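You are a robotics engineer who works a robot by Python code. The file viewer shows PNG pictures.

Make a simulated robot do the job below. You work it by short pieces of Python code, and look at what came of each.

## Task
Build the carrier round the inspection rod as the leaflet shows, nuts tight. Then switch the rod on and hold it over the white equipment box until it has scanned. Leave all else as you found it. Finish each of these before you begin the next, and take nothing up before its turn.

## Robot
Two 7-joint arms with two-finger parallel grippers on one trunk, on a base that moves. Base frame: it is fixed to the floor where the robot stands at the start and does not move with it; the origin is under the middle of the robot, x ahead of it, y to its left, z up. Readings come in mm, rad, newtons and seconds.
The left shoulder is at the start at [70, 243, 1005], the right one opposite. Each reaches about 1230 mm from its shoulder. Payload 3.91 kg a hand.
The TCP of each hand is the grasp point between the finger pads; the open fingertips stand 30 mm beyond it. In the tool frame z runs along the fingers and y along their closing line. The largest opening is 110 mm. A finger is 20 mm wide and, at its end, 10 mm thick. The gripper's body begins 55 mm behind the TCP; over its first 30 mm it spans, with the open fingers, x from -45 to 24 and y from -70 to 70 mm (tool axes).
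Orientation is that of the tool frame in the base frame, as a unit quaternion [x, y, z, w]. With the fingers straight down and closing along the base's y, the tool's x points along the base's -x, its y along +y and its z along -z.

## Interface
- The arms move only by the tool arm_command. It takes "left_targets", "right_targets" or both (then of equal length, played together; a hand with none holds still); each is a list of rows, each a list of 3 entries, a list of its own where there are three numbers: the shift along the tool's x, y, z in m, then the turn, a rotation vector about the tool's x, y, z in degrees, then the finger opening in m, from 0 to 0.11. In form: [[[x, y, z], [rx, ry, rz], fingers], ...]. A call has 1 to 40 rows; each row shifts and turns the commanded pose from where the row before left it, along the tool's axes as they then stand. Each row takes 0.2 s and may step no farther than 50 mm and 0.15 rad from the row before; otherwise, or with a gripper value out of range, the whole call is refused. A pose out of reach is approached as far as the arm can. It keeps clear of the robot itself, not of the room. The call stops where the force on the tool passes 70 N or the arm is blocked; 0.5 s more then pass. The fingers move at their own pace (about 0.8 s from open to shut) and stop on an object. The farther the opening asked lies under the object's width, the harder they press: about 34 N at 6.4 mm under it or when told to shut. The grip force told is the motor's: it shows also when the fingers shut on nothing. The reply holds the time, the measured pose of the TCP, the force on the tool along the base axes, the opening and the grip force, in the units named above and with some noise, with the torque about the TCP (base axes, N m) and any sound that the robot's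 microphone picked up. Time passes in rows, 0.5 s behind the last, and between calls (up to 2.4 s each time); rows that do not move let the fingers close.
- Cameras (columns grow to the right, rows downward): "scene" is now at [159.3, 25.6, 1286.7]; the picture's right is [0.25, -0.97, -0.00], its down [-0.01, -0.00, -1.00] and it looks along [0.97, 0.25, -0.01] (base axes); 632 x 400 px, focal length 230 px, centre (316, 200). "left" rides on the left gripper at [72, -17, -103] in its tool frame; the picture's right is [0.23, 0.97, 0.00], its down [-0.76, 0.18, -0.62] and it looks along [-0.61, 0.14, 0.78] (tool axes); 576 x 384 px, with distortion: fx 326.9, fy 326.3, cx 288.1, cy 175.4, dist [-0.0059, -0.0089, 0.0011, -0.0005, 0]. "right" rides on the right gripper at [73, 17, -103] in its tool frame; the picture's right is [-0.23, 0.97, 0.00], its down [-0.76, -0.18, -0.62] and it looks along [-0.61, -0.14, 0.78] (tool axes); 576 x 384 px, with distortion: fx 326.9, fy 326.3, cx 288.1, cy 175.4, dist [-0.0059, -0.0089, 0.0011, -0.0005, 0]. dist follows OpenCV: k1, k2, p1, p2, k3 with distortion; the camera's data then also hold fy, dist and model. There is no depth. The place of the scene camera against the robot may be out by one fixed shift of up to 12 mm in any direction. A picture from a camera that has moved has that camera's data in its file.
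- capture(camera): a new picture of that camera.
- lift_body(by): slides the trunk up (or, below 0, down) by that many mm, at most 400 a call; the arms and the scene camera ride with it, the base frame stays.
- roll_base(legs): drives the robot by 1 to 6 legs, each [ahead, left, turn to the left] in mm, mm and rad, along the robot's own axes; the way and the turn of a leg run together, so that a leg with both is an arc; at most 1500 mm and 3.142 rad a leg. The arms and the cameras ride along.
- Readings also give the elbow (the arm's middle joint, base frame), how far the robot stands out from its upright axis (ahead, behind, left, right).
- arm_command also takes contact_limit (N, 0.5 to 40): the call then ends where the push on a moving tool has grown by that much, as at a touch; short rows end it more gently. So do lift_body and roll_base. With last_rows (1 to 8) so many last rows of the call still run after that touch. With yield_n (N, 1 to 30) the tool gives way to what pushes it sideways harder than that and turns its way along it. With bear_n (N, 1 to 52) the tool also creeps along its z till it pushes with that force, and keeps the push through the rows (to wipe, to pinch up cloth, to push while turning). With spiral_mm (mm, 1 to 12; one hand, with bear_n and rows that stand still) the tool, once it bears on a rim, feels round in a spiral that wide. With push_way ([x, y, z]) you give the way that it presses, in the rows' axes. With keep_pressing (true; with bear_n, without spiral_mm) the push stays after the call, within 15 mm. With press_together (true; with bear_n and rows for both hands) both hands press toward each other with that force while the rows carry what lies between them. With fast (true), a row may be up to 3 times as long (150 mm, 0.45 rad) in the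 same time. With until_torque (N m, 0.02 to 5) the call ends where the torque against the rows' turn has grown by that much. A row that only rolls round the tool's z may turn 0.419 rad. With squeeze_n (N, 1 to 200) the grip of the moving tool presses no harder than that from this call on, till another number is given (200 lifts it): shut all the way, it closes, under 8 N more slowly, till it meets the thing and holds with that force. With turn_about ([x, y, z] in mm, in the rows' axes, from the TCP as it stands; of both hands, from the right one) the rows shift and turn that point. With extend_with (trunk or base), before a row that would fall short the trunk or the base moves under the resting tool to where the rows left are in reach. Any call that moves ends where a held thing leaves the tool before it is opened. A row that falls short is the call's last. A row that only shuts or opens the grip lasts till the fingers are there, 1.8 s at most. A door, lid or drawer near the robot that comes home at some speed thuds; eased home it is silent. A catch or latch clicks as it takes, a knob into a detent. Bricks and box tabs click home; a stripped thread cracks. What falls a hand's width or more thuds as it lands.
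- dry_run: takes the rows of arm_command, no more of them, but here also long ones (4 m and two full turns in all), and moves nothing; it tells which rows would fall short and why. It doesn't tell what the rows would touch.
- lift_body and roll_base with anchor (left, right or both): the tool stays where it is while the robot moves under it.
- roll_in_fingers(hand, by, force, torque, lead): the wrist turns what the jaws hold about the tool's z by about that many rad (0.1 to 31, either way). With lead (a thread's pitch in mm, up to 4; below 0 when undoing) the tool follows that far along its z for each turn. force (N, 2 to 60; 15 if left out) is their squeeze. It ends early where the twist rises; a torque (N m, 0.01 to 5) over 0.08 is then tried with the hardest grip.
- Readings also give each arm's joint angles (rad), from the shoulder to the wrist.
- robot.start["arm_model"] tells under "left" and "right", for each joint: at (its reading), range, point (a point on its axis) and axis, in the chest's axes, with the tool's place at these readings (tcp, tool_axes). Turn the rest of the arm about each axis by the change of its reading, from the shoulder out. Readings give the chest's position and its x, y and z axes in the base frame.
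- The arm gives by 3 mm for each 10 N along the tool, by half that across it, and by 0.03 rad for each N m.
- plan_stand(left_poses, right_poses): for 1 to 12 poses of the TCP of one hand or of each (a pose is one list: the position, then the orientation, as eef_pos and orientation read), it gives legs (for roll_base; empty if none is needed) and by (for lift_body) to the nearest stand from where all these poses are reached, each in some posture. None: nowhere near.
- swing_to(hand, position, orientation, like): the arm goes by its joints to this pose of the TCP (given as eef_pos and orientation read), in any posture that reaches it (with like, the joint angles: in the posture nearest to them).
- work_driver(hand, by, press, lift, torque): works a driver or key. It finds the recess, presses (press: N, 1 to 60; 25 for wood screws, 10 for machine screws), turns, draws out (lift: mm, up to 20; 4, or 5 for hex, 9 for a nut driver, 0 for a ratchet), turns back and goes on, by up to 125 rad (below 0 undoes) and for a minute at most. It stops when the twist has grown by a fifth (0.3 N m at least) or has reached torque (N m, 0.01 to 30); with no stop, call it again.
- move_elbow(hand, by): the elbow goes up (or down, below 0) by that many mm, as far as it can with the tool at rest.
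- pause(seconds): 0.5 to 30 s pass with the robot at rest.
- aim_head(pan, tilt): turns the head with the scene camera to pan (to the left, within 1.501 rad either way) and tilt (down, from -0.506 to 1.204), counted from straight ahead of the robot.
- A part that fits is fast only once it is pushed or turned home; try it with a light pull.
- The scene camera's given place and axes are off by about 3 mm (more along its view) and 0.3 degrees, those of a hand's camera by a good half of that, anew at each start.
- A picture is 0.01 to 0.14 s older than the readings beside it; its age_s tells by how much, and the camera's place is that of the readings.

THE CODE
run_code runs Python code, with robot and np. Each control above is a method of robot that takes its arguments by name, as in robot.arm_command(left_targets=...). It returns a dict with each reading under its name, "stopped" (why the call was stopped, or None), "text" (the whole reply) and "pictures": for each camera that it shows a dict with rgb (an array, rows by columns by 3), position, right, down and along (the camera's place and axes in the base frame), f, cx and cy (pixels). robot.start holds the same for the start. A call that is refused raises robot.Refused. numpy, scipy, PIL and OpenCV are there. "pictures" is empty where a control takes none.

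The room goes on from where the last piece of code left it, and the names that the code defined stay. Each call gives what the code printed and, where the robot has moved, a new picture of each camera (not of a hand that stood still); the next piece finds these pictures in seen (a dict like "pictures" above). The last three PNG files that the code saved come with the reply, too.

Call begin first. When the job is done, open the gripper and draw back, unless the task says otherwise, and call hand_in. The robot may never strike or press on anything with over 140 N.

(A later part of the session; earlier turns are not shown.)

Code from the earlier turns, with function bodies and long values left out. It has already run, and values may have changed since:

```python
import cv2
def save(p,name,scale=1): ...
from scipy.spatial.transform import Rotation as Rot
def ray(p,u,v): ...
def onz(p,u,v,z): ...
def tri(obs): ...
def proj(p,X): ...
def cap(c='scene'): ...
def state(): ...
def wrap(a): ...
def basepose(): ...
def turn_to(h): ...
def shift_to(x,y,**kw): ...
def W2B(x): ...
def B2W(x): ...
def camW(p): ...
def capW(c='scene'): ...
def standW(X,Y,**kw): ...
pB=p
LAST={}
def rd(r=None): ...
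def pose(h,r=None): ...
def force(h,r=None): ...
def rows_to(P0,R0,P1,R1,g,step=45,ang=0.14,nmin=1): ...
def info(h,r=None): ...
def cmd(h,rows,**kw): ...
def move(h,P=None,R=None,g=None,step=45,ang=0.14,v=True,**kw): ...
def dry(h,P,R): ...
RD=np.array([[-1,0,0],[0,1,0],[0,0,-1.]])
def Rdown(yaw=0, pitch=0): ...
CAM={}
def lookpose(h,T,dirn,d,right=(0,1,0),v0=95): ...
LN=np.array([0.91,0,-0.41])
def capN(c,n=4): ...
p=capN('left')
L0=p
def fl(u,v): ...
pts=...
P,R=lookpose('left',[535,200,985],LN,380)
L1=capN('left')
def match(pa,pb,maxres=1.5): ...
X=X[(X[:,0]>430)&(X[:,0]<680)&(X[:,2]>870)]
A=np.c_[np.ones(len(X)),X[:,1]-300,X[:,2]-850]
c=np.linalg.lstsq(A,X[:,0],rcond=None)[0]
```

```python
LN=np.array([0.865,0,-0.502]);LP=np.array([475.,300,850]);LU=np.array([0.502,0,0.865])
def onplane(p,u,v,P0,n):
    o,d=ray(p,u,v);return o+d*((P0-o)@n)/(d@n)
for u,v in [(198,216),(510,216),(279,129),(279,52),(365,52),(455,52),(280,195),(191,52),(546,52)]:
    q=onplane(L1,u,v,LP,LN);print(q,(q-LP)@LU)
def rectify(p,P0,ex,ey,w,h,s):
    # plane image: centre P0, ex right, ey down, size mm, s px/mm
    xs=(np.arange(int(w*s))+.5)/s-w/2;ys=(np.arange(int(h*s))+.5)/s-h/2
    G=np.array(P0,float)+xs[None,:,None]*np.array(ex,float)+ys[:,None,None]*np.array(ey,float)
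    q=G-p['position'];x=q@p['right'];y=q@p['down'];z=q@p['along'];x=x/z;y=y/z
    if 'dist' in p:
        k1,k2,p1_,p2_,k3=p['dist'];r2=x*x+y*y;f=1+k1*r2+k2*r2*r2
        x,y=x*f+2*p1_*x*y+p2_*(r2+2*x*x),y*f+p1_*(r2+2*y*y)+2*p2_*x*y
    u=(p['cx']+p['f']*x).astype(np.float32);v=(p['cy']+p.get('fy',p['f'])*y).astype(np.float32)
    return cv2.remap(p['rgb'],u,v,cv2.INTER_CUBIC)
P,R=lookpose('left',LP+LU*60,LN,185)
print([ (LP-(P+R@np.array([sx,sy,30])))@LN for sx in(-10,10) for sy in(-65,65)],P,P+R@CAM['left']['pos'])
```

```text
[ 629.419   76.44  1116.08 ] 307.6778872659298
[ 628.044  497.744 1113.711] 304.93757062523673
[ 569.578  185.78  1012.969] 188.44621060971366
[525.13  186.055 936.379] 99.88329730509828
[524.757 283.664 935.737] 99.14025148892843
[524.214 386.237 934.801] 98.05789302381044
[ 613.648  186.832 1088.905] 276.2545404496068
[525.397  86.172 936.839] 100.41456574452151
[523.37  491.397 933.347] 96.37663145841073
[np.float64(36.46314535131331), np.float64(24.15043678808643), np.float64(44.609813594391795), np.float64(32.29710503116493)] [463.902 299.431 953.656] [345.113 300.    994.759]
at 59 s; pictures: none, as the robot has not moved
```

```python
CELL={}
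order=[(0,3),(0,2),(0,1),(0,0),(1,0),(1,1),(1,2),(1,3),(2,3),(2,2),(2,1),(2,0)]
Ys=[436,334,235,137];Ss=[232,144,55]
for i,j in order:
    T=LP+LU*Ss[i];T[1]=Ys[j]
    P,R=lookpose('left',T,LN,188,v0=100)
    r=move('left',P,R,v=False)
    if r['stopped']: print(r['text']);break
    CELL[i,j]=(capN('left',6),T)
P,R=lookpose('left',[535,300,985],LN,380); move('left',P,R)
def enh(im,amt=1.2,sig=4):
    f=im.astype(float);f=f*235/np.percentile(f,90,axis=(0,1));f=f+amt*(f-cv2.GaussianBlur(f,(0,0),sig));return np.clip(f,0,255).astype(np.uint8)
def cell(i,j,s=7):
    p,T=CELL[i,j];return enh(rectify(p,T,[0,-1,0],-LU,112,98,s),sig=s*0.7)
for i in range(3):
    save(np.vstack([np.hstack([cell(i,0),cell(i,1)]),np.hstack([cell(i,2),cell(i,3)])]),f'row{i}.png')
```

```text
left P [ 323.2  300.  1133.2] z [ 0.573  0.003 -0.82 ] y [0.189 0.973 0.135] F [-0.7 -0.7 -0.1] gap 110.1 gf 0.1 stop None
at 77 s; pictures: scene, left, row0.png, row1.png, row2.png
```

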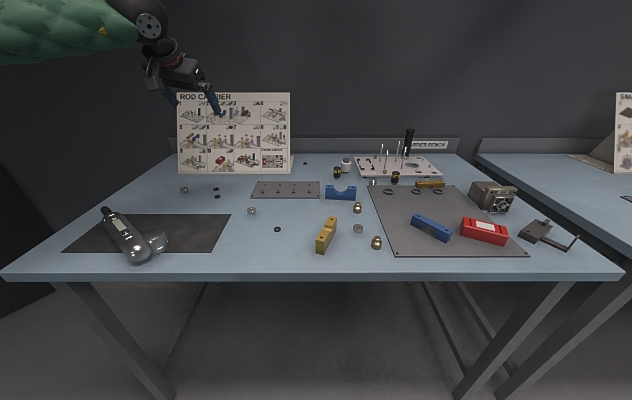

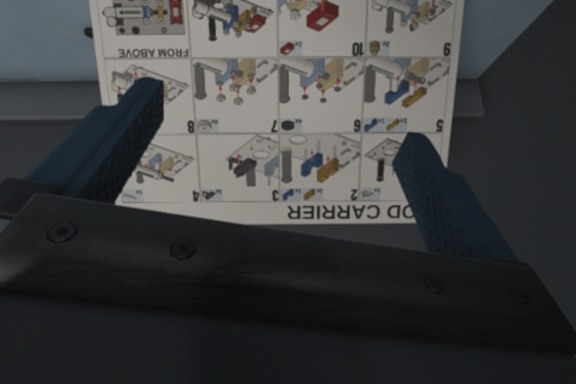

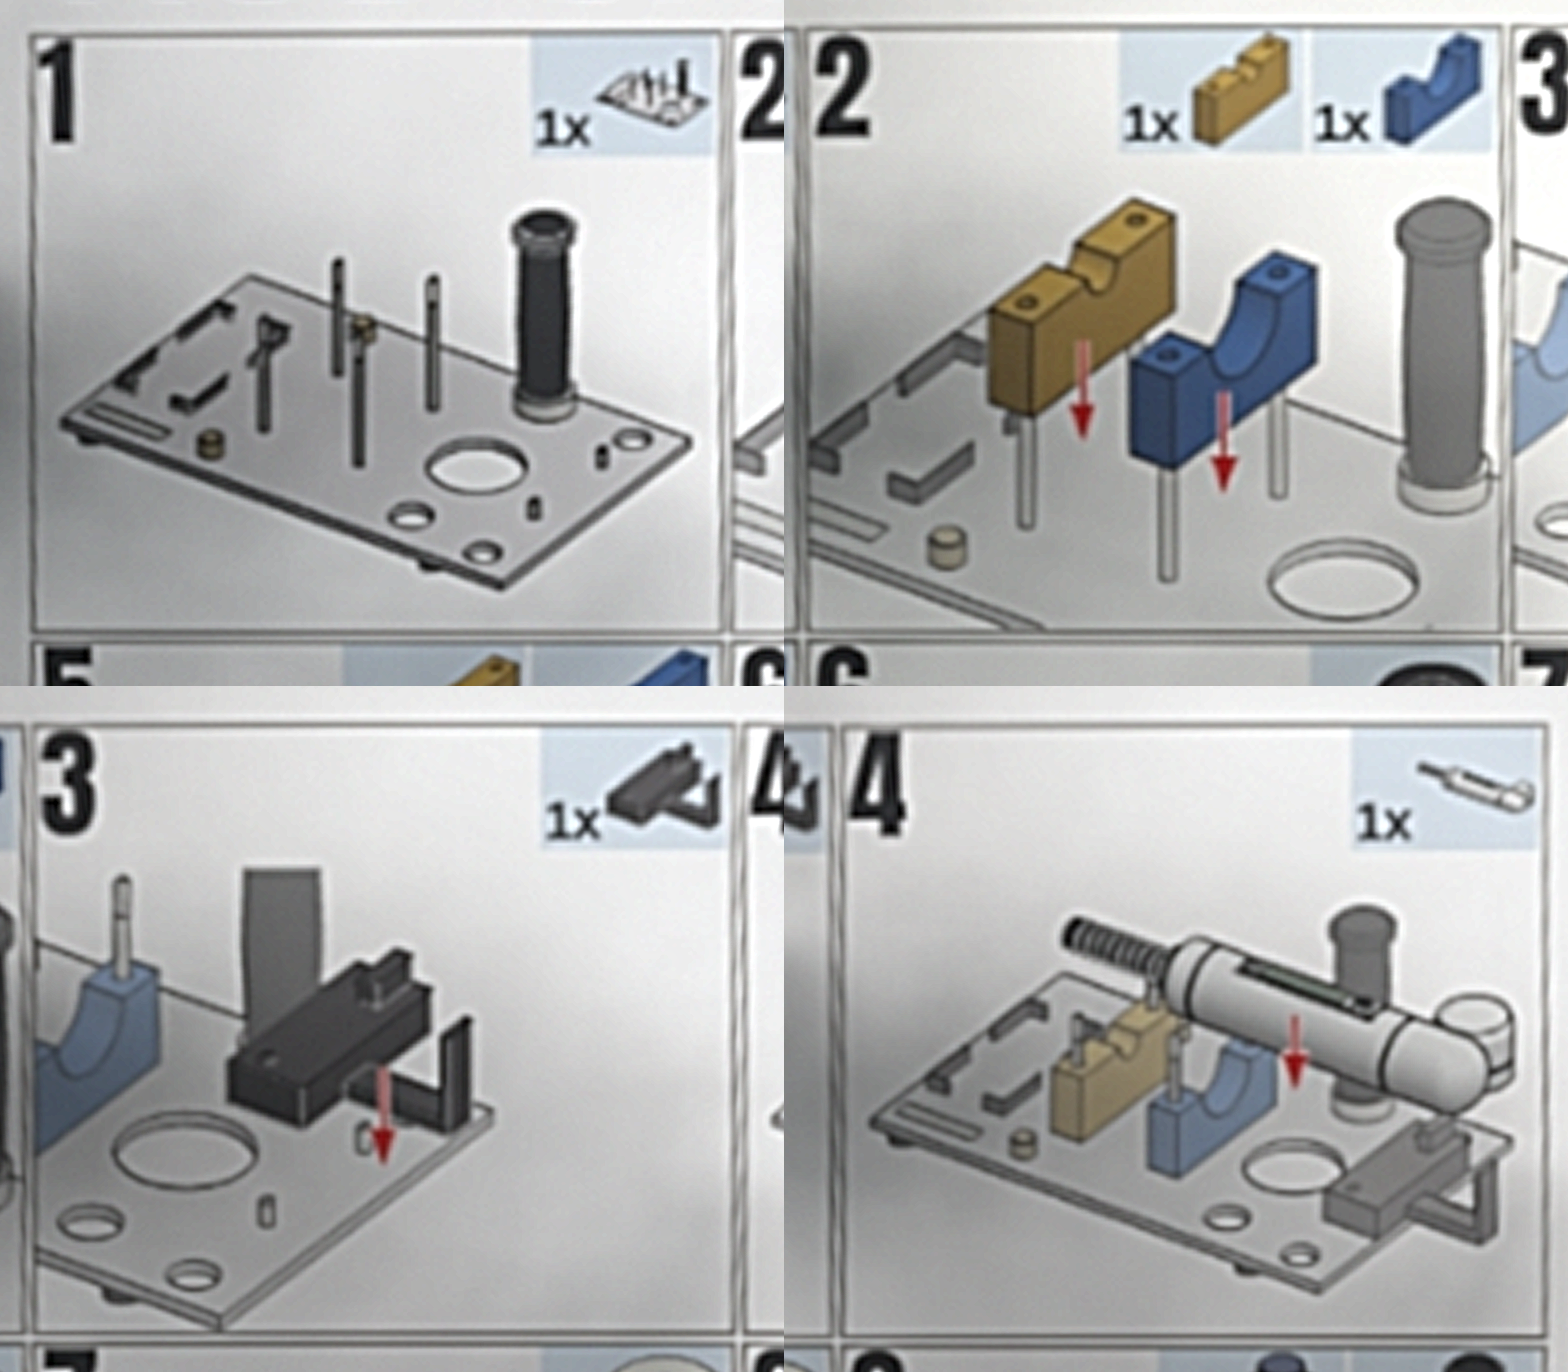

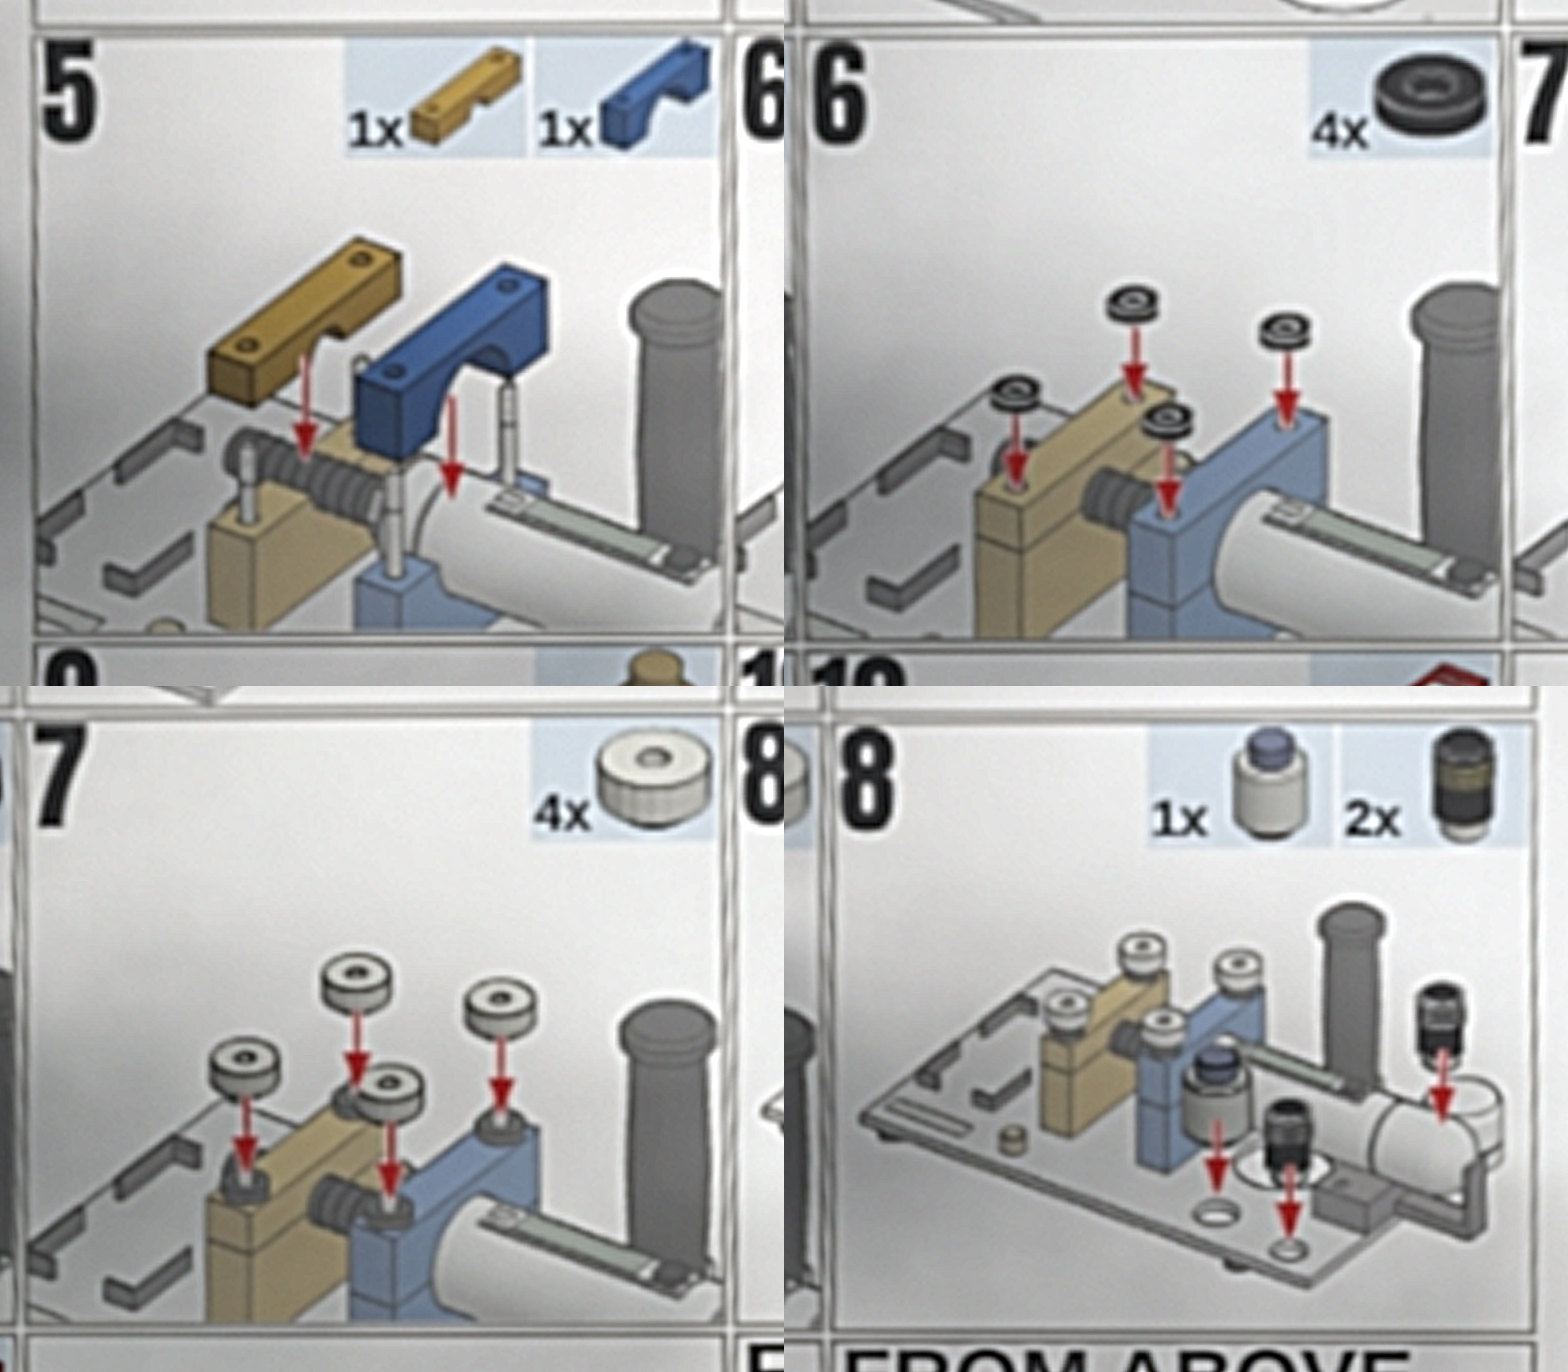

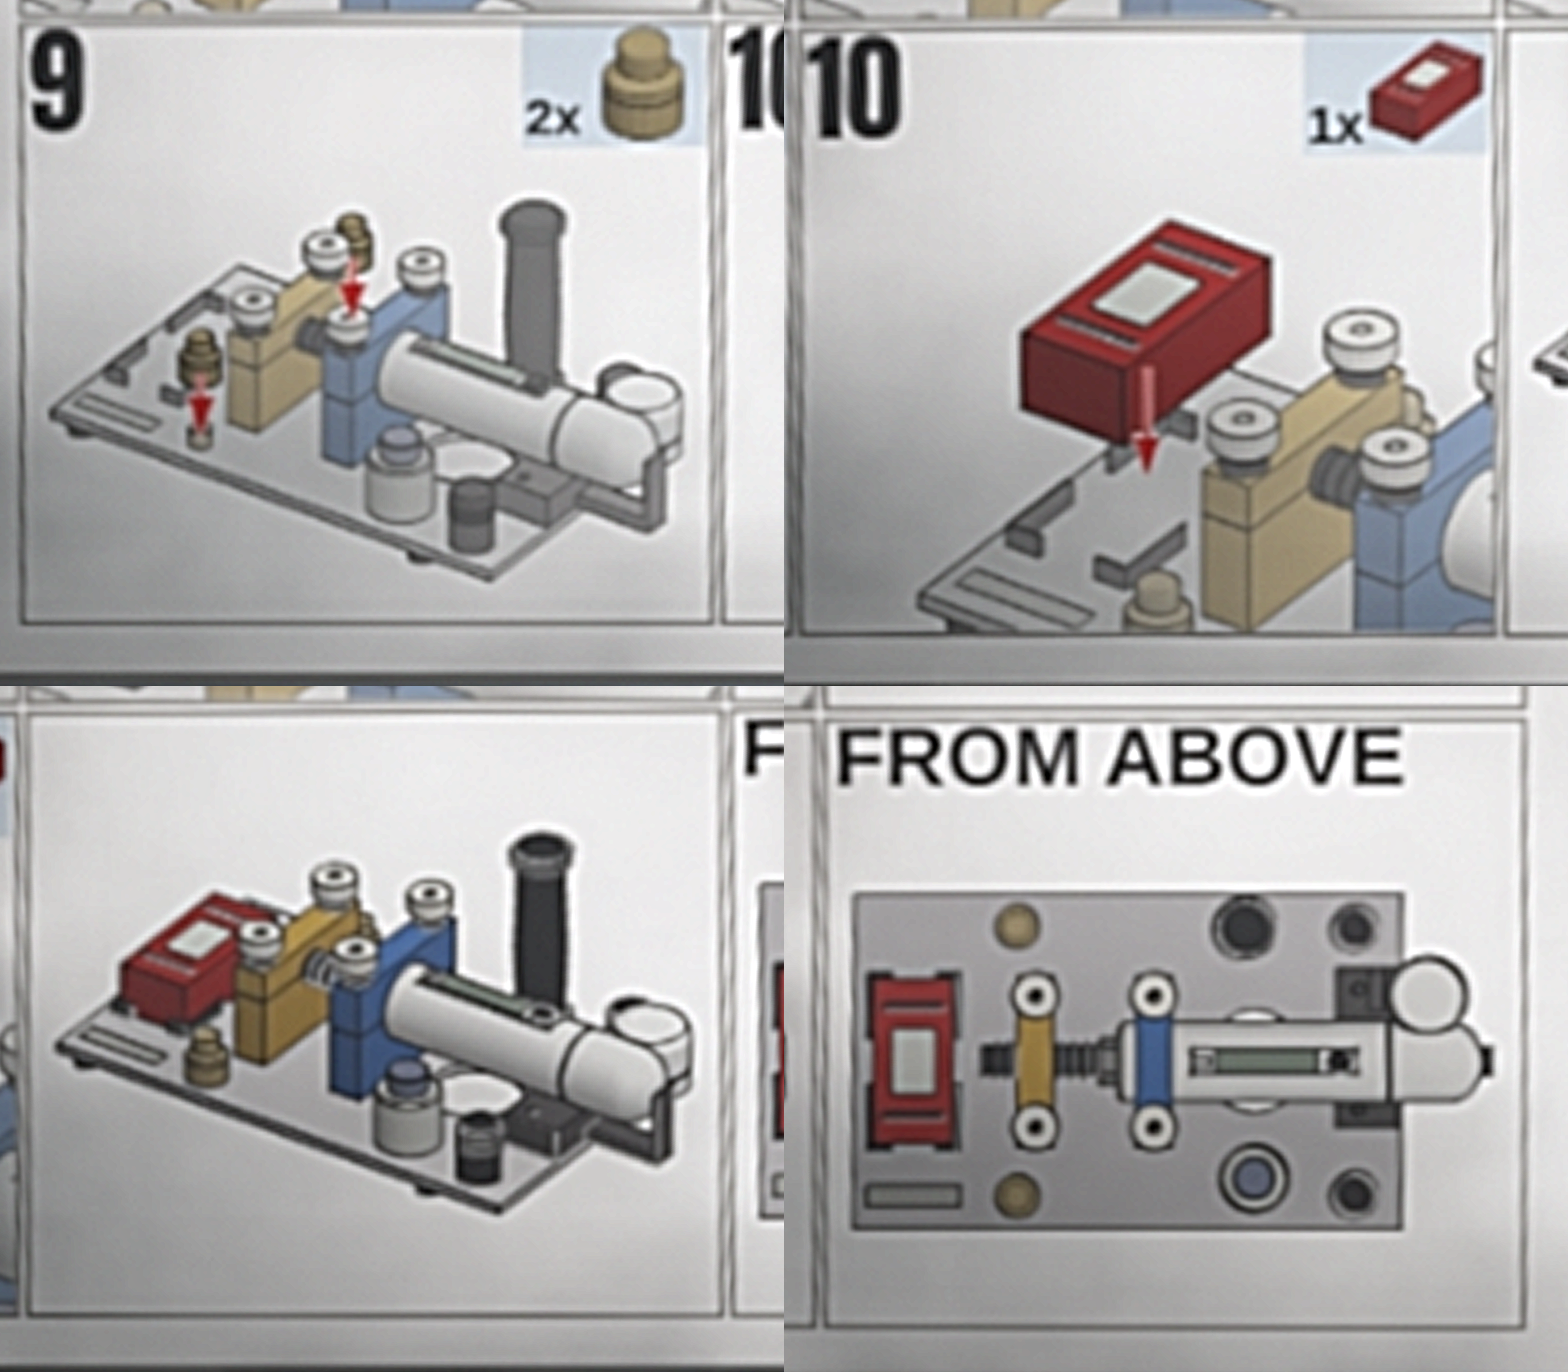

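```python
move('left',[250,300,1250],Rdown(0))
move('left',None,Rdown(90));move('left',None,Rdown(179))
move('right',[200,-300,1280],Rdown(-90));move('right',None,Rdown(-179))
r=LAST['r'];print(r['text'])
```

```text
left P [ 249.5  301.3 1250.4] z [ 0.01  -0.002 -1.   ] y [-0.001  1.    -0.002] F [-0.5  0.8  0.2] gap 110.1 gf 0.1 stop None
left P [ 249.2  299.8 1251.8] z [-0.01  -0.001 -1.   ] y [-1.   -0.    0.01] F [-0.8 -0.4  0.7] gap 110.1 gf 0.1 stop None
left P [ 250.1  300.1 1250.6] z [ 0.003 -0.003 -1.   ] y [-0.019 -1.     0.003] F [-0.4 -0.6 -0.5] gap 110.1 gf 0.0 stop None
right P [ 199.1 -299.4 1282. ] z [-0.002 -0.004 -1.   ] y [ 1.    -0.004 -0.002] F [0.5 0.4 0.3] gap 110.1 gf 0.1 stop None
right P [ 198.6 -299.5 1280.4] z [ 0.002  0.007 -1.   ] y [ 0.018 -1.    -0.007] F [-0.2 -0.8  0.4] gap 110.1 gf 0.2 stop None
time: 91.1
left_eef_pos: [1727.9, -2911.4, 1250.5]
left_orientation: [0.754, -0.657, 0.0, 0.001]
left_ft_force: [-0.1, 0.4, 0.5]
left_wrist_torque: [0.0, -0.01, 0.01]
left_finger_gap: 110.1
left_grasp_force: 0.1
left_joint angles: [2.576, 0.745, -2.183, 1.581, -0.895, 1.716, 0.646]
left_elbow: [1939.5, -2459.0, 1348.2]
right_eef_pos: [1128.0, -2953.7, 1280.4]
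right_orientation: [0.766, -0.643, 0.003, -0.002]
right_ft_force: [-0.8, 0.1, 0.4]
right_wrist_torque: [0.01, -0.01, 0.01]
right_finger_gap: 110.1
right_grasp_force: 0.2
right_joint angles: [2.648, 0.759, -2.169, 1.644, -0.843, 1.749, 0.7]
right_elbow: [770.1, -2608.9, 1358.8]
right joints allow a turn about the tool's z of: [2.443, -3.84]
trunk travel left (down, up): [-450.0, 490.0]
robot x, y, heading: [1314.3, -2239.3, -1.422]
stands out: [828.0, 270.0, 687.0, 692.0]
chest position: [1314.4, -2246.8, 1004.2]
chest axes: [[0.152, -0.9884, -0.008], [0.9884, 0.152, 0.0], [0.0013, -0.0079, 1.0]]
head pan, tilt: [-0.002, 0.55]
at 91 s; pictures: scene, right, left
```

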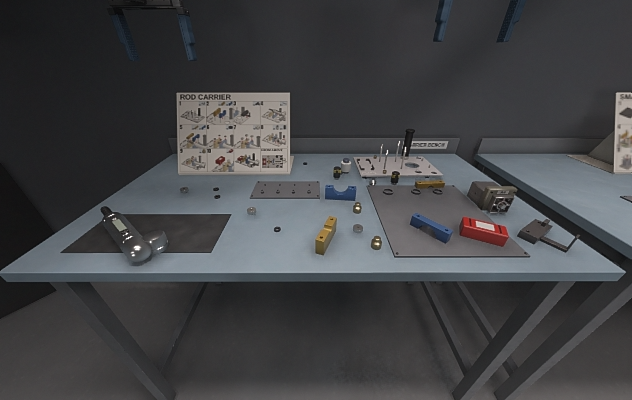

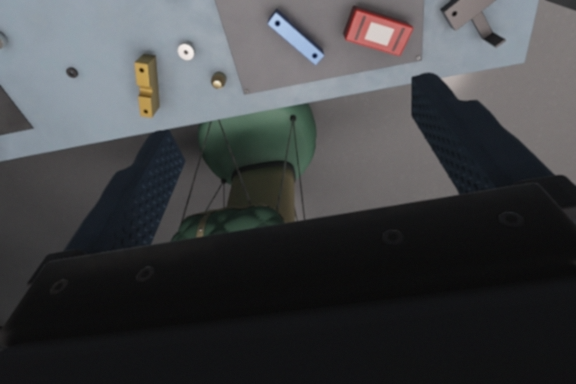

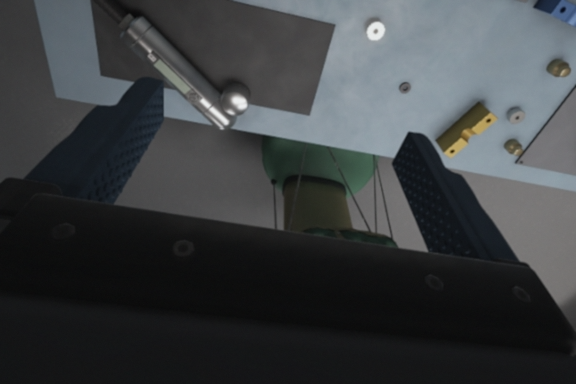

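```python
DN=np.array([0,0,-1.])
def lookdown(h,X,Y,d=330,z=850,v0=95,n=3,dirn=DN,right=(0,-1,0)):
    P,R=lookpose(h,[X,Y,z],dirn,d,right=right,v0=v0)
    r=move(h,P,R,v=False)
    if r['stopped'] or np.linalg.norm(pose(h)[0]-P)>5: info(h)
    return capN(h,n)
SV=[]
for X,Y in [(120,480),(120,250),(120,0),(250,0),(250,250),(250,480),(390,450),(390,200)]:
    SV.append(('left',lookdown('left',X,Y,340)))
move('left',[200,400,1200],Rdown(180))
for X,Y in [(120,-250),(120,-500),(250,-500),(250,-250),(390,-500),(390,-280),(390,-60),(510,-100),(510,-350),(620,-300),(620,-100)]:
    SV.append(('right',lookdown('right',X,Y,360)))
def hmask(h):
    m=np.zeros((384,576),np.uint8)
    if h=='left': poly=[(0,0),(575,0),(575,250),(520,250),(470,170),(420,125),(388,160),(420,235),(120,195),(170,120),(168,72),(135,72),(90,100),(15,175),(0,175)]
    else: poly=[(0,0),(575,0),(575,170),(545,165),(480,95),(435,68),(405,72),(405,120),(450,190),(160,238),(190,160),(168,124),(110,170),(55,250),(0,250)]
    cv2.fillPoly(m,[np.array(poly)],255);return m
def mosaic(SV,c,w,hh,s,z=850):
    best=None
    for h,p in SV:
        im=rectify(p,[c[0],c[1],z],[0,-1,0],[-1,0,0],w,hh,s)
        q=dict(p);q['rgb']=hmask(h);m=rectify(q,[c[0],c[1],z],[0,-1,0],[-1,0,0],w,hh,s)>250
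        xs=c[1]-((np.arange(int(w*s))+.5)/s-w/2);ys=c[0]-((np.arange(int(hh*s))+.5)/s-hh/2)
        d=np.hypot(xs[None]-p['position'][1],ys[:,None]-p['position'][0]);d[~m]=1e9
        if best is None: best=d;out=im.copy()
        else: k=d<best;out[k]=im[k];best[k]=d[k]
    return out
def grid(im,c,w,hh,s,stp=100):
    im=im.copy()
    for Y in np.arange(-1000,1000,stp):
        u=int(round((c[1]-Y+w/2)*s-.5))
        if 0<=u<im.shape[1]: cv2.line(im,(u,0),(u,8),(255,255,0),1);cv2.putText(im,str(Y),(u+2,20),0,0.4,(255,255,0),1)
    for X in np.arange(-1000,1000,stp):
        v=int(round((c[0]-X+hh/2)*s-.5))
        if 0<=v<im.shape[0]: cv2.line(im,(0,v),(8,v),(255,255,0),1);cv2.putText(im,str(X),(10,v+4),0,0.4,(255,255,0),1)
    return im
save(grid(mosaic(SV,(360,0),1340,760,1.2),(360,0),1340,760,1.2),'map.png')
```

```text
left P [ 200.1  400.8 1197. ] z [ 0.006 -0.    -1.   ] y [-0. -1.  0.] F [ 0.3  0.5 -0.5] gap 110.1 gf 0.1 stop None
right P [  97.5 -503.7 1084.2] z [ 0.419 -0.001 -0.908] y [ 0.212 -0.972  0.099] F [-0.2  0.3  0.1] gap 110.1 gf 0.1 stop None
at 130 s; pictures: scene, right, left, map.png
```

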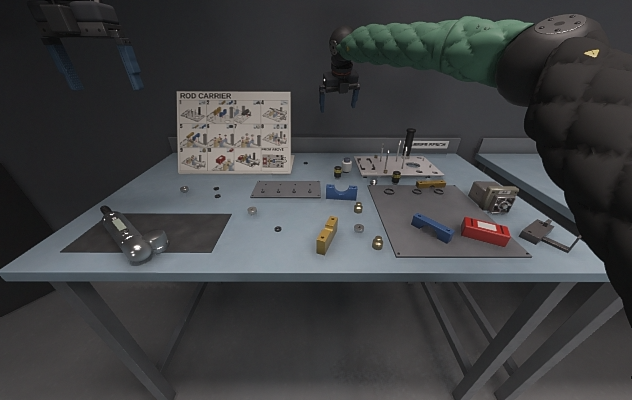

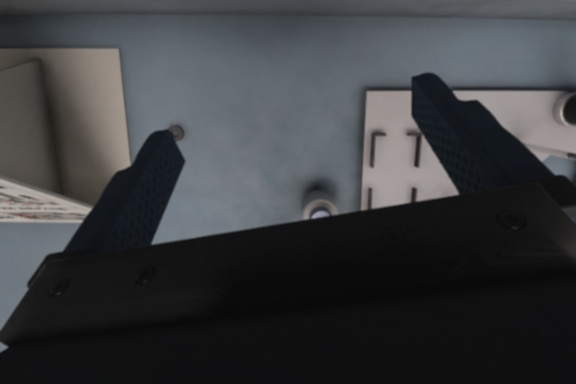

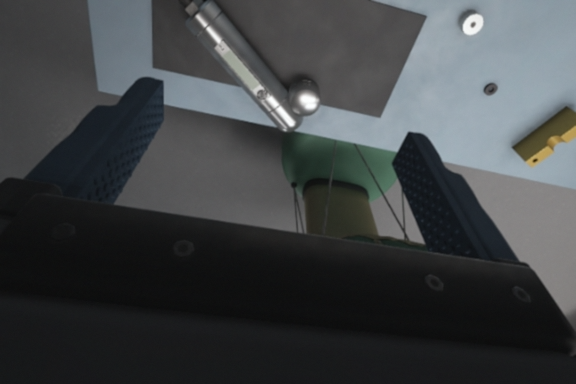

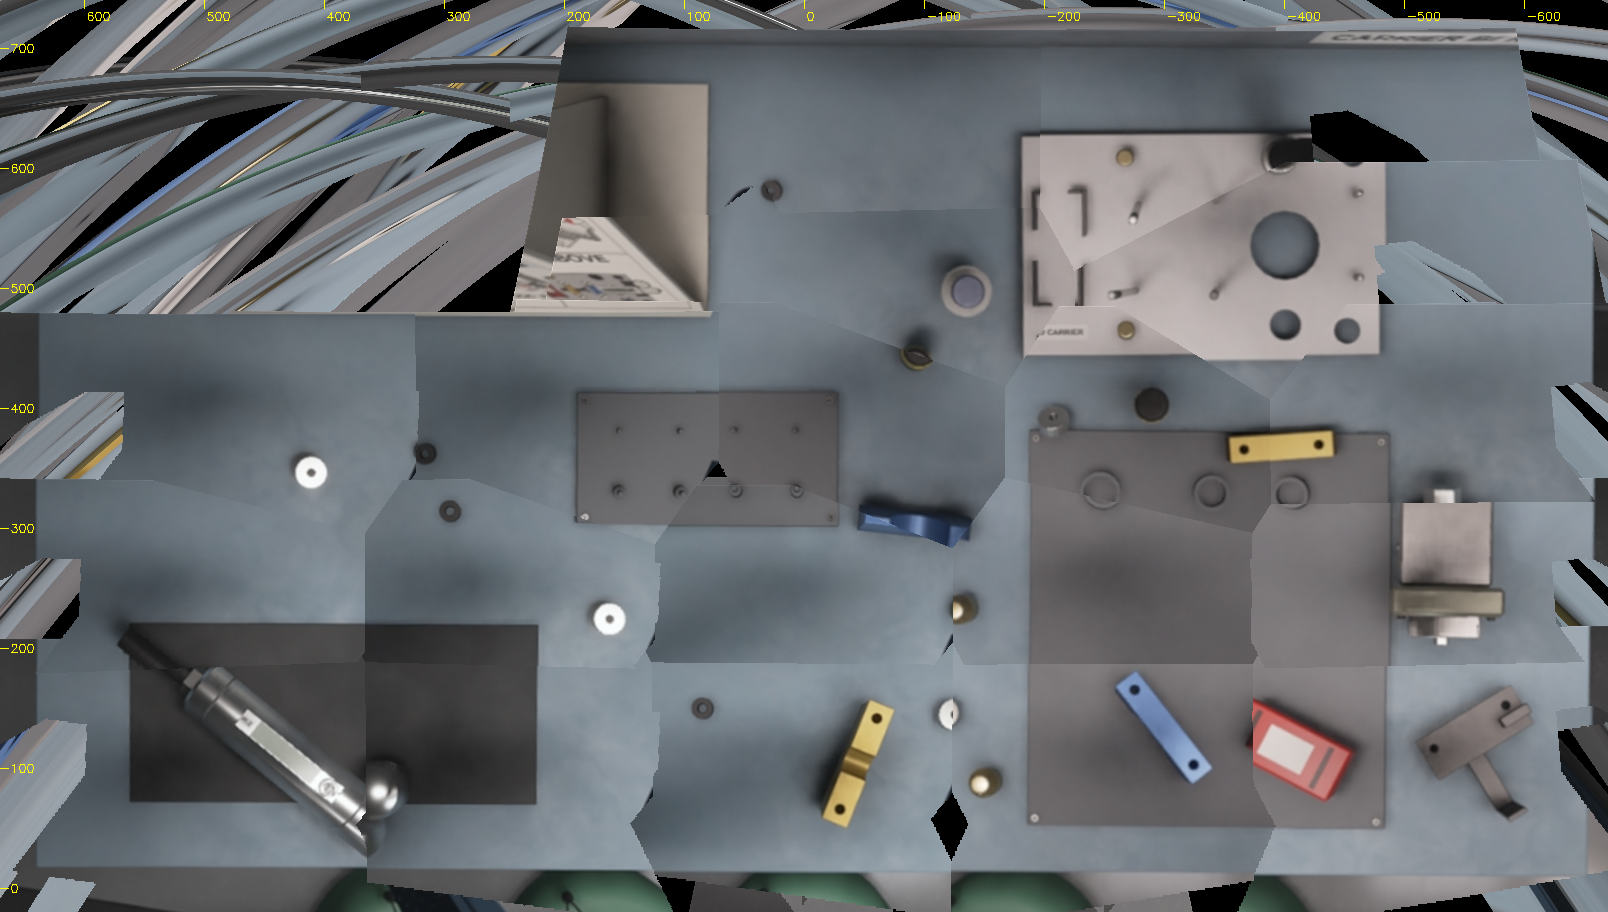

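```python
cs=[capW('right') for i in range(10)]
print(np.std([c['position'] for c in cs],0),np.std([c['along'] for c in cs],0))
ps=[pose('right',rd()) for i in range(8)]
print(np.std([p[0] for p in ps],0),np.std([Rot.from_matrix(ps[0][1].T@p[1]).as_rotvec() for p in ps],0))
print(np.std([capW('right')['position'] for i in range(3)],0))
move('right',[250,-250,1200],Rdown(180));move('left',[200,300,1200],Rdown(180))
r=rd(standW(-370,-150));print(r['stopped'],B2W([*r['robot x, y, heading'][:2],0]),r['robot x, y, heading'])
r=rd(robot.aim_head(pan=-0.1,tilt=0.6))
```

```text
[0. 0. 0.] [0. 0. 0.]
[0.005 0.033 0.043] [0. 0. 0.]
[0. 0. 0.]
right P [ 250.  -253.  1197.8] z [ 0.008 -0.003 -1.   ] y [ 0.003 -1.     0.003] F [-0.3 -0.6  0.9] gap 110.1 gf 0.0 stop None
left P [ 201.8  298.9 1199.1] z [-0.006  0.    -1.   ] y [-0. -1. -0.] F [0.4 0.4 0.1] gap 110.1 gf 0.1 stop None
None [-368.833 -150.322    0.   ] [1187.2, -2370.0, -1.418]
at 142 s; pictures: scene, right, left
```

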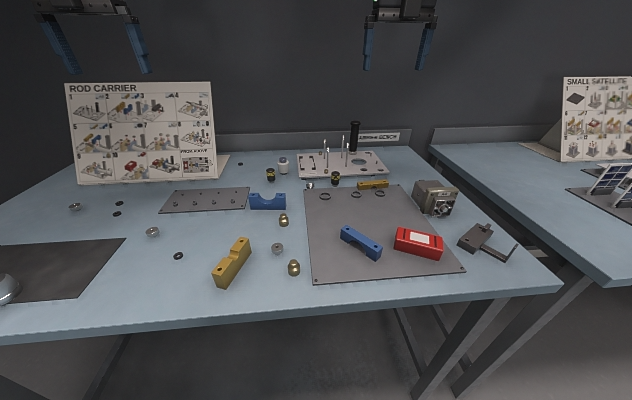

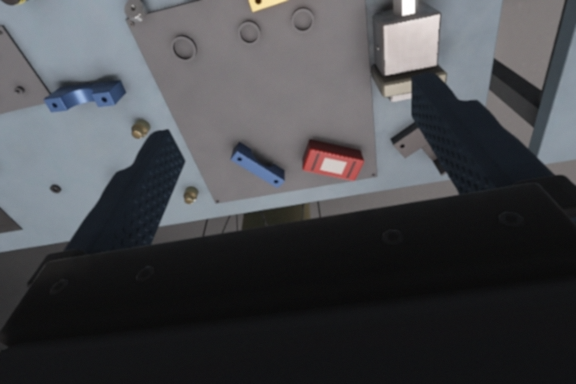

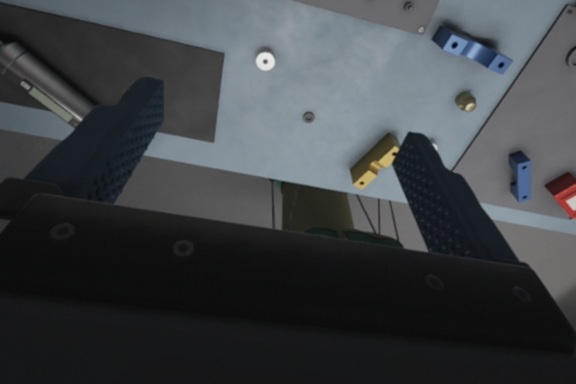

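```python
def shot(h,n=2):
    r=rd(); p=capN(h,n); p['TP'],p['TR']=pose(h,r); 
    # exact tool pose from camera data
    M=np.array([p['right'],p['down'],p['along']]).T
    p['h']=h; return p
def safe_move(h,P,R,**kw):
    t=dry(h,P,R)
    if 'every row is in reach' not in t: print('SKIP',t[:200]); return None
    return move(h,P,R,v=False,**kw)
def calib_views(h,lst,Yc):
    out=[]
    for roll,d,ty,tz in lst:
        T=LP+LU*150;T[1]=Yc
        dirn=LN+ty*np.array([0,1,0])+tz*LU
        rt=np.cos(np.radians(roll))*np.array([0,-1.,0])+np.sin(np.radians(roll))*LU
        P,R=lookpose(h,T,dirn,d,right=rt)
        if safe_move(h,P,R) is None: continue
        out.append(shot(h)); print(roll,d,(pose(h)[0]-P).round(1),np.round(LAST['r'][h+'_joint angles'],2),B2W(LAST['r'][h+'_elbow']).round())
    return out
move('left',[200,250,1200],Rdown(180,30))
CVL=calib_views('left',[(0,330,0,-0.3),(0,230,0,-0.3),(45,300,0.1,-0.3),(90,260,0,-0.2),(45,240,-0.2,-0.5),(0,300,0.25,-0.5),(-45,260,0,-0.3),(-90,320,0,-0.2),(-135,250,0,0),(-180,240,0,0),(-180,330,0.1,-0.2),(-135,300,0.2,-0.3),(-90,230,0,-0.4),(0,280,0,-0.5)],260)
```

```text
left P [ 200.4  249.  1202.7] z [-0.497 -0.003 -0.868] y [ 0.003 -1.     0.002] F [ 0.7  0.3 -1. ] gap 110.1 gf 0.1 stop None
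0 330 [ 0.4 -1.2 -4.5] [ 2.41  1.27 -2.13  2.14 -2.26  0.93  0.91] [-159.  597. 1136.]
0 230 [3.  1.8 1.1] [ 2.23  1.2  -2.12  2.03 -2.42  0.82  1.01] [-106.  583. 1127.]
45 300 [-1.5 -0.3 -0.1] [ 2.2   1.07 -1.95  2.1  -2.35  1.44  1.78] [ -54.  544. 1165.]
90 260 [-1.2  0.3 -0.5] [ 2.07  1.02 -1.83  1.97 -2.19  1.54  2.45] [ -17.  534. 1149.]
45 240 [-0.3 -0.5  0.4] [ 2.14  1.13 -1.91  1.92 -2.06  1.12  1.46] [ -69.  564. 1135.]
0 300 [-0.2  0.7  0.1] [ 2.26  1.08 -1.98  2.04 -2.18  1.23  0.85] [ -68.  552. 1176.]
-45 260 [-1.1  0.1 -1.1] [ 2.26  1.28 -2.06  1.96 -1.81  0.63 -0.26] [-145.  600. 1108.]
-90 320 [ 1.2 -0.2 -0.8] [ 2.32  1.3  -2.    1.9  -1.34  0.85 -1.4 ] [-159.  603. 1112.]
-135 250 [1.6 1.6 1.5] [ 2.24  1.2  -2.02  1.83 -1.44  0.92 -2.12] [-109.  579. 1135.]
-180 240 [-1.2 -1.  -0.6] [ 2.31  1.06 -2.1   1.82 -1.63  1.14 -2.6 ] [ -68.  547. 1185.]
-180 330 [ 0.2 -2.3 -0.4] [ 2.42  0.98 -2.09  1.79 -1.45  1.43 -2.58] [ -67.  520. 1239.]
-135 300 [ 1.2  1.7 -0.8] [ 2.35  1.02 -2.05  1.72 -1.33  1.27 -1.94] [ -67.  535. 1214.]
-90 230 [-3.   0.3  0.6] [ 2.22  1.14 -2.04  1.69 -1.19  0.91 -1.48] [ -87.  568. 1148.]
0 280 [ 1.3 -0.7  0.6] [ 2.32  1.17 -2.06  1.99 -2.05  0.96  0.78] [-110.  573. 1151.]
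at 177 s; pictures: scene, left
```

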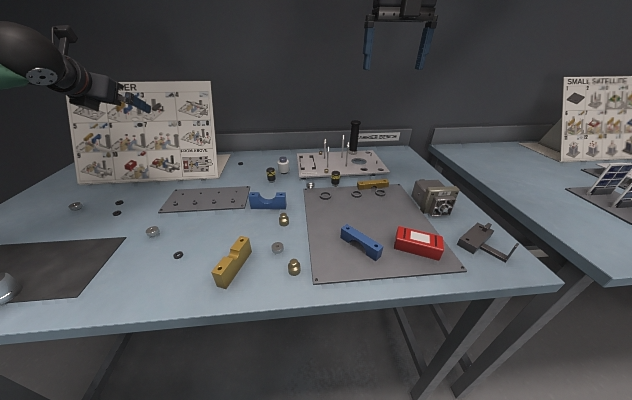

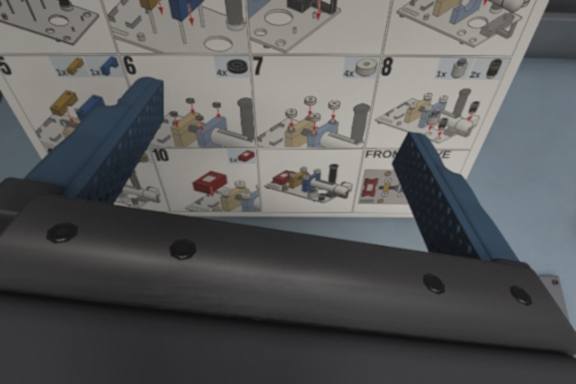

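```python
from scipy.optimize import least_squares
def feats(p,h):
    T=LP+LU*150;T[1]=287;s=2
    im=rectify(p,T,[0,-1,0],-LU,410,290,s);q=dict(p);q['rgb']=hmask(h)
    m=cv2.erode((rectify(q,T,[0,-1,0],-LU,410,290,s)>250).astype(np.uint8),np.ones((21,21),np.uint8))
    g=cv2.cvtColor(im,cv2.COLOR_RGB2GRAY)
    k,d=cv2.SIFT_create(contrastThreshold=0.02,enable_precise_upscale=True).detectAndCompute(g,m)
    xy=np.array([x.pt for x in k]);X=T+((xy[:,:1]+.5)/s-205)*np.array([0,-1,0])+((xy[:,1:]+.5)/s-145)*(-LU)
    M=np.array([p['right'],p['down'],p['along']]).T
    c=(X-p['position'])@M;c/=np.linalg.norm(c,axis=1)[:,None]
    return xy,d,c
def calib(V,h):
    F=[feats(p,h) for p in V];pairs=[]
    for i in range(len(V)):
        for j in range(i):
            ms=[m for m,n in cv2.BFMatcher().knnMatch(F[i][1],F[j][1],k=2) if m.distance<0.6*n.distance and np.linalg.norm(F[i][0][m.queryIdx]-F[j][0][m.trainIdx])<30]
            if len(ms)<12: continue
            a=np.array([m.queryIdx for m in ms]);b=np.array([m.trainIdx for m in ms])
            Hm,inl=cv2.findHomography(F[i][0][a],F[j][0][b],cv2.RANSAC,1.2);inl=inl.ravel()>0
            pairs.append((i,j,F[i][2][a[inl]][:80],F[j][2][b[inl]][:80]))
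    def res(x,per=False):
        n=LN+x[7]*np.array([0,1,0])+x[8]*LU;P0=LP+LN*x[6];dR=Rot.from_rotvec(x[3:6]).as_matrix();out=[]
        def hit(p,c):
            M=np.array([p['right'],p['down'],p['along']]).T;o=p['position']+M@x[:3];d=c@(M@dR).T
            return o+d*(((P0-o)@n)/(d@n))[:,None]
        for i,j,a,b in pairs:
            e=hit(V[i],a)-hit(V[j],b);out.append(np.c_[e[:,1],e@LU].ravel())
        return out if per else np.concatenate(out)
    s=least_squares(res,np.zeros(9),loss='soft_l1',f_scale=0.5,x_scale=[1,1,1,.003,.003,.003,1,.01,.01])
    print(h,len(pairs),'rms before',res(np.zeros(9)).std(),'after',res(s.x).std(),s.x[:3],np.degrees(s.x[3:6]),s.x[6:])
    pr=res(s.x,True)
    for k in range(len(V)):
        e=[(1 if i==k else -1)*r.reshape(-1,2).mean(0) for (i,j,_,_),r in zip(pairs,pr) if k in(i,j)]
        print(k,np.mean(e,0).round(2),end='; ')
    return s.x
xl=calib(CVL,'left')
```

```text
left 91 rms before 1.402677747915799 after 0.913148340477761 [ 0.601 -2.617  4.063] [-0.165 -0.292  1.123] [-0.431  0.    -0.004]
0 [-0.11 -0.14]; 1 [ 0.14 -0.53]; 2 [-0.68  0.52]; 3 [-0.41  1.11]; 4 [ 0.38 -0.37]; 5 [ 1.7  -0.09]; 6 [-0.92  0.69]; 7 [-0.1   0.54]; 8 [ 0.77 -1.11]; 9 [-0.31 -0.2 ]; 10 [-0.77 -0.71]; 11 [ 0.68 -0.05]; 12 [0.04 0.62]; 13 [-0.42 -0.27];
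at 177 s; pictures: none, as the robot has not moved
```

```python
def calib2(V,h,sp=1.5,sr=0.003):
    F=[feats(p,h) for p in V];pairs=[]
    for i in range(len(V)):
        for j in range(i):
            ms=[m for m,n in cv2.BFMatcher().knnMatch(F[i][1],F[j][1],k=2) if m.distance<0.6*n.distance and np.linalg.norm(F[i][0][m.queryIdx]-F[j][0][m.trainIdx])<30]
            if len(ms)<12: continue
            a=np.array([m.queryIdx for m in ms]);b=np.array([m.trainIdx for m in ms])
            Hm,inl=cv2.findHomography(F[i][0][a],F[j][0][b],cv2.RANSAC,1.2);inl=np.where(inl.ravel()>0)[0]
            inl=np.random.RandomState(0).permutation(inl)[:40]
            pairs.append((i,j,F[i][2][a[inl]],F[j][2][b[inl]]))
    N=len(V)
    def res(x,raw=False):
        n=LN+x[7]*np.array([0,1,0])+x[8]*LU;P0=LP+LN*x[6];dR=Rot.from_rotvec(x[3:6]).as_matrix();out=[]
        e=x[9:].reshape(N,6);C=[]
        for k,p in enumerate(V):
            M=np.array([p['right'],p['down'],p['along']]).T;E=Rot.from_rotvec(e[k,3:]).as_matrix()
            o=p['position']+M@x[:3];o=p['TP']+E@(o-p['TP'])+e[k,:3];C.append((o,E@M@dR))
        def hit(k,c):
            o,M=C[k];d=c@M.T;return o+d*(((P0-o)@n)/(d@n))[:,None]
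        for i,j,a,b in pairs:
            q=hit(i,a)-hit(j,b);out.append(np.c_[q[:,1],q@LU].ravel())
        out=np.concatenate(out)
        if raw: return out
        return np.concatenate([out/0.6,x[:3]/sp,x[3:6]/sr,(e[:,:3]/0.6).ravel(),(e[:,3:]/0.003).ravel()])
    s=least_squares(res,np.zeros(9+6*N),x_scale=[1,1,1,.003,.003,.003,1,.01,.01]+[1,1,1,.003,.003,.003]*N)
    print(h,'rms',res(s.x,True).std(),s.x[:3],np.degrees(s.x[3:6]),s.x[6:9],'tool',CAM[h]['M']@s.x[:3])
    e=s.x[9:].reshape(N,6)
    for k in range(N): print(k,(V[k]['TR'].T@e[k,:3]).round(2),np.degrees(V[k]['TR'].T@e[k,3:]).round(2))
    return s.x
xl=calib2(CVL,'left')
for p in CVL[:5]:
    M=np.array([p['right'],p['down'],p['along']]).T
    print(p['TR'].T@(p['position']-p['TP']),np.degrees(Rot.from_matrix(p['TR'].T@M@CAM['left']['M'].T).as_rotvec()))
```

```text
left rms 0.17404832401232212 [ 0.273 -1.459  1.667] [-0.079  0.052  0.019] [-1.068 -0.005  0.002] tool [0.161 0.242 2.213]
0 [-0.35 -0.13  0.5 ] [ 0.06  0.06 -0.02]
1 [ 0.54 -0.02  0.25] [ 0.01  0.02 -0.01]
2 [-0.12 -0.7  -0.08] [0.04 0.02 0.07]
3 [-0.03 -0.87 -0.04] [0.05 0.11 0.06]
4 [ 0.3   0.46 -0.66] [-0.13  0.02 -0.06]
5 [-0.05  0.95  0.18] [-0.13 -0.02  0.07]
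6 [-0.37  0.02 -0.57] [-0.01 -0.09  0.01]
7 [-0.13  0.37  0.42] [ 0.02 -0.03 -0.01]
8 [-0.12 -1.52 -0.64] [ 0.01 -0.06  0.  ]
9 [-0.31  0.19 -0.34] [-0.01  0.06 -0.04]
10 [-0.37  1.4   0.08] [ 0.09 -0.04  0.04]
11 [ 0.17 -0.05  0.98] [ 0.05 -0.07 -0.03]
12 [0.49 0.4  0.4 ] [-0.09 -0.07 -0.04]
13 [ 0.37 -0.47 -0.13] [-0.02 -0.04 -0.05]
[  72.631  -15.953 -103.041] [-0.053  0.084 -0.062]
[  72.678  -15.762 -104.449] [ 0.148 -0.03  -0.055]
[  71.054  -15.482 -103.443] [-0.004 -0.002 -0.005]
[  70.822  -16.726 -103.275] [ 0.007  0.011 -0.201]
[  71.445  -17.983 -102.539] [ 0.125 -0.041 -0.059]
at 177 s; pictures: none, as the robot has not moved
```

```python
def Rdown(yaw=0,pitch=0):
    # yaw about vertical; then pitch>0 tips fingers forward (+X)
    return Rot.from_euler('y',-pitch,degrees=True).as_matrix()@Rot.from_euler('z',yaw,degrees=True).as_matrix()@RD
move('left',[150,520,1200],Rdown(180))
move('right',[250,0,1200],Rdown(180,40))
CVR=calib_views('right',[(0,330,0.2,-0.3),(0,230,0.2,-0.3),(-45,300,0.1,-0.3),(-90,260,0,-0.2),(-45,240,0.3,-0.5),(0,300,0.4,-0.5),(45,260,0.2,-0.3),(90,320,0.2,-0.2),(135,250,0.2,0),(180,240,0.1,0),(180,330,0.1,-0.2),(135,300,0.2,-0.3),(90,230,0.1,-0.4),(0,280,0.1,-0.5)],200)
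move('right',[250,-200,1200],Rdown(180))
xr=calib2(CVR,'right')
```

```text
left P [ 178.2  494.9 1194.7] z [ 0.095  0.012 -0.995] y [-0.017 -1.    -0.013] F [ 0.7 -0.  -1. ] gap 110.1 gf 0.0 stop None
right P [ 251.6   -1.5 1199.9] z [ 0.644 -0.004 -0.765] y [-0.004 -1.     0.001] F [ 0.2 -0.8  0.1] gap 110.1 gf 0.1 stop None
0 330 [ 0.1  4.  -0.5] [ 2.4  -0.1  -2.07  1.68 -2.09  1.02  1.85] [  73. -311. 1388.]
0 230 [-0.8 -3.6  1.3] [ 2.26 -0.14 -2.12  1.56 -2.21  0.99  1.86] [ 121. -289. 1327.]
-45 300 [-0.3  0.7 -0.4] [ 2.25 -0.24 -1.96  1.37 -1.88  1.43  2.25] [ 110. -234. 1321.]
-90 260 [ 0.1  1.2 -1.1] [ 2.12 -0.37 -1.93  1.03 -1.73  1.64  2.83] [ 122. -168. 1248.]
-45 240 [-0.6 -1.3  1.1] [ 2.15 -0.14 -1.92  1.34 -1.85  1.23  2.11] [ 153. -285. 1283.]
0 300 [ 1.2 -1.4 -0.6] [ 2.24  0.04 -1.96  1.63 -2.06  0.91  1.69] [ 131. -388. 1331.]
45 260 [-1.   0.3 -0.2] [ 2.31 -0.01 -2.14  1.65 -2.29  0.62  1.15] [ 109. -358. 1351.]
90 320 [-1.8  0.6  1.6] [ 2.65 -0.16 -2.46  1.68 -1.93  0.03  0.37] [ -23. -286. 1458.]
135 250 [ 0.8  0.2 -0.1] [ 2.19  0.04 -2.    1.52 -1.6   0.64 -1.21] [ 148. -386. 1308.]
180 240 [-0.9  1.5 -0.7] [ 2.21 -0.15 -2.    1.27 -1.4   1.07 -2.03] [ 133. -279. 1308.]
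180 330 [1.7 1.3 0. ] [ 2.24 -0.11 -1.87  1.24 -1.19  1.26 -2.15] [ 124. -303. 1329.]
135 300 [ 0.7 -1.6 -0. ] [ 2.16  0.06 -1.86  1.36 -1.14  0.91 -1.58] [ 154. -397. 1296.]
90 230 [-1.   0.8  0.1] [ 2.25 -0.02 -2.12  1.4  -1.26  0.52 -0.6 ] [ 131. -352. 1328.]
0 280 [-1.9 -2.1 -0. ] [ 2.34 -0.16 -2.08  1.46 -1.82  1.01  1.57] [  90. -277. 1360.]
right P [ 249.  -200.8 1199.2] z [-0.005 -0.004 -1.   ] y [-0.003 -1.     0.004] F [ 0.1 -0.4 -0.2] gap 110.1 gf 0.1 stop None
right rms 0.16886092302348085 [-0.183 -0.37   1.754] [ 0.003  0.069 -0.008] [-1.06  -0.007  0.002] tool [-0.743 -0.363  1.6  ]
0 [-0.05  0.57  0.59] [ 0.   -0.09 -0.03]
1 [ 0.52 -0.27 -0.18] [ 0.01  0.13 -0.05]
2 [ 0.72 -0.36  0.15] [-0.06  0.02 -0.03]
3 [-0.08  0.13  0.29] [0.12 0.11 0.02]
4 [ 0.4   0.8  -0.08] [-0.07 -0.03 -0.06]
5 [-1.47 -0.75  0.  ] [ 0.04 -0.12 -0.02]
6 [ 1.22 -0.79 -0.37] [0.04 0.05 0.  ]
7 [-0.87 -0.08  0.19] [-0.    0.    0.06]
8 [ 0.65 -0.34  0.26] [-0.01  0.03  0.03]
9 [-0.1  -0.13  0.08] [-0.01 -0.01  0.03]
10 [-0.43 -0.41 -0.13] [ 0.04 -0.05  0.08]
11 [-0.06  0.85  0.33] [-0.03  0.04 -0.08]
12 [-0.    0.51 -0.5 ] [-0.18 -0.04  0.08]
13 [-0.56  0.21 -0.37] [ 0.08 -0.07 -0.07]
at 221 s; pictures: scene, right, left
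```

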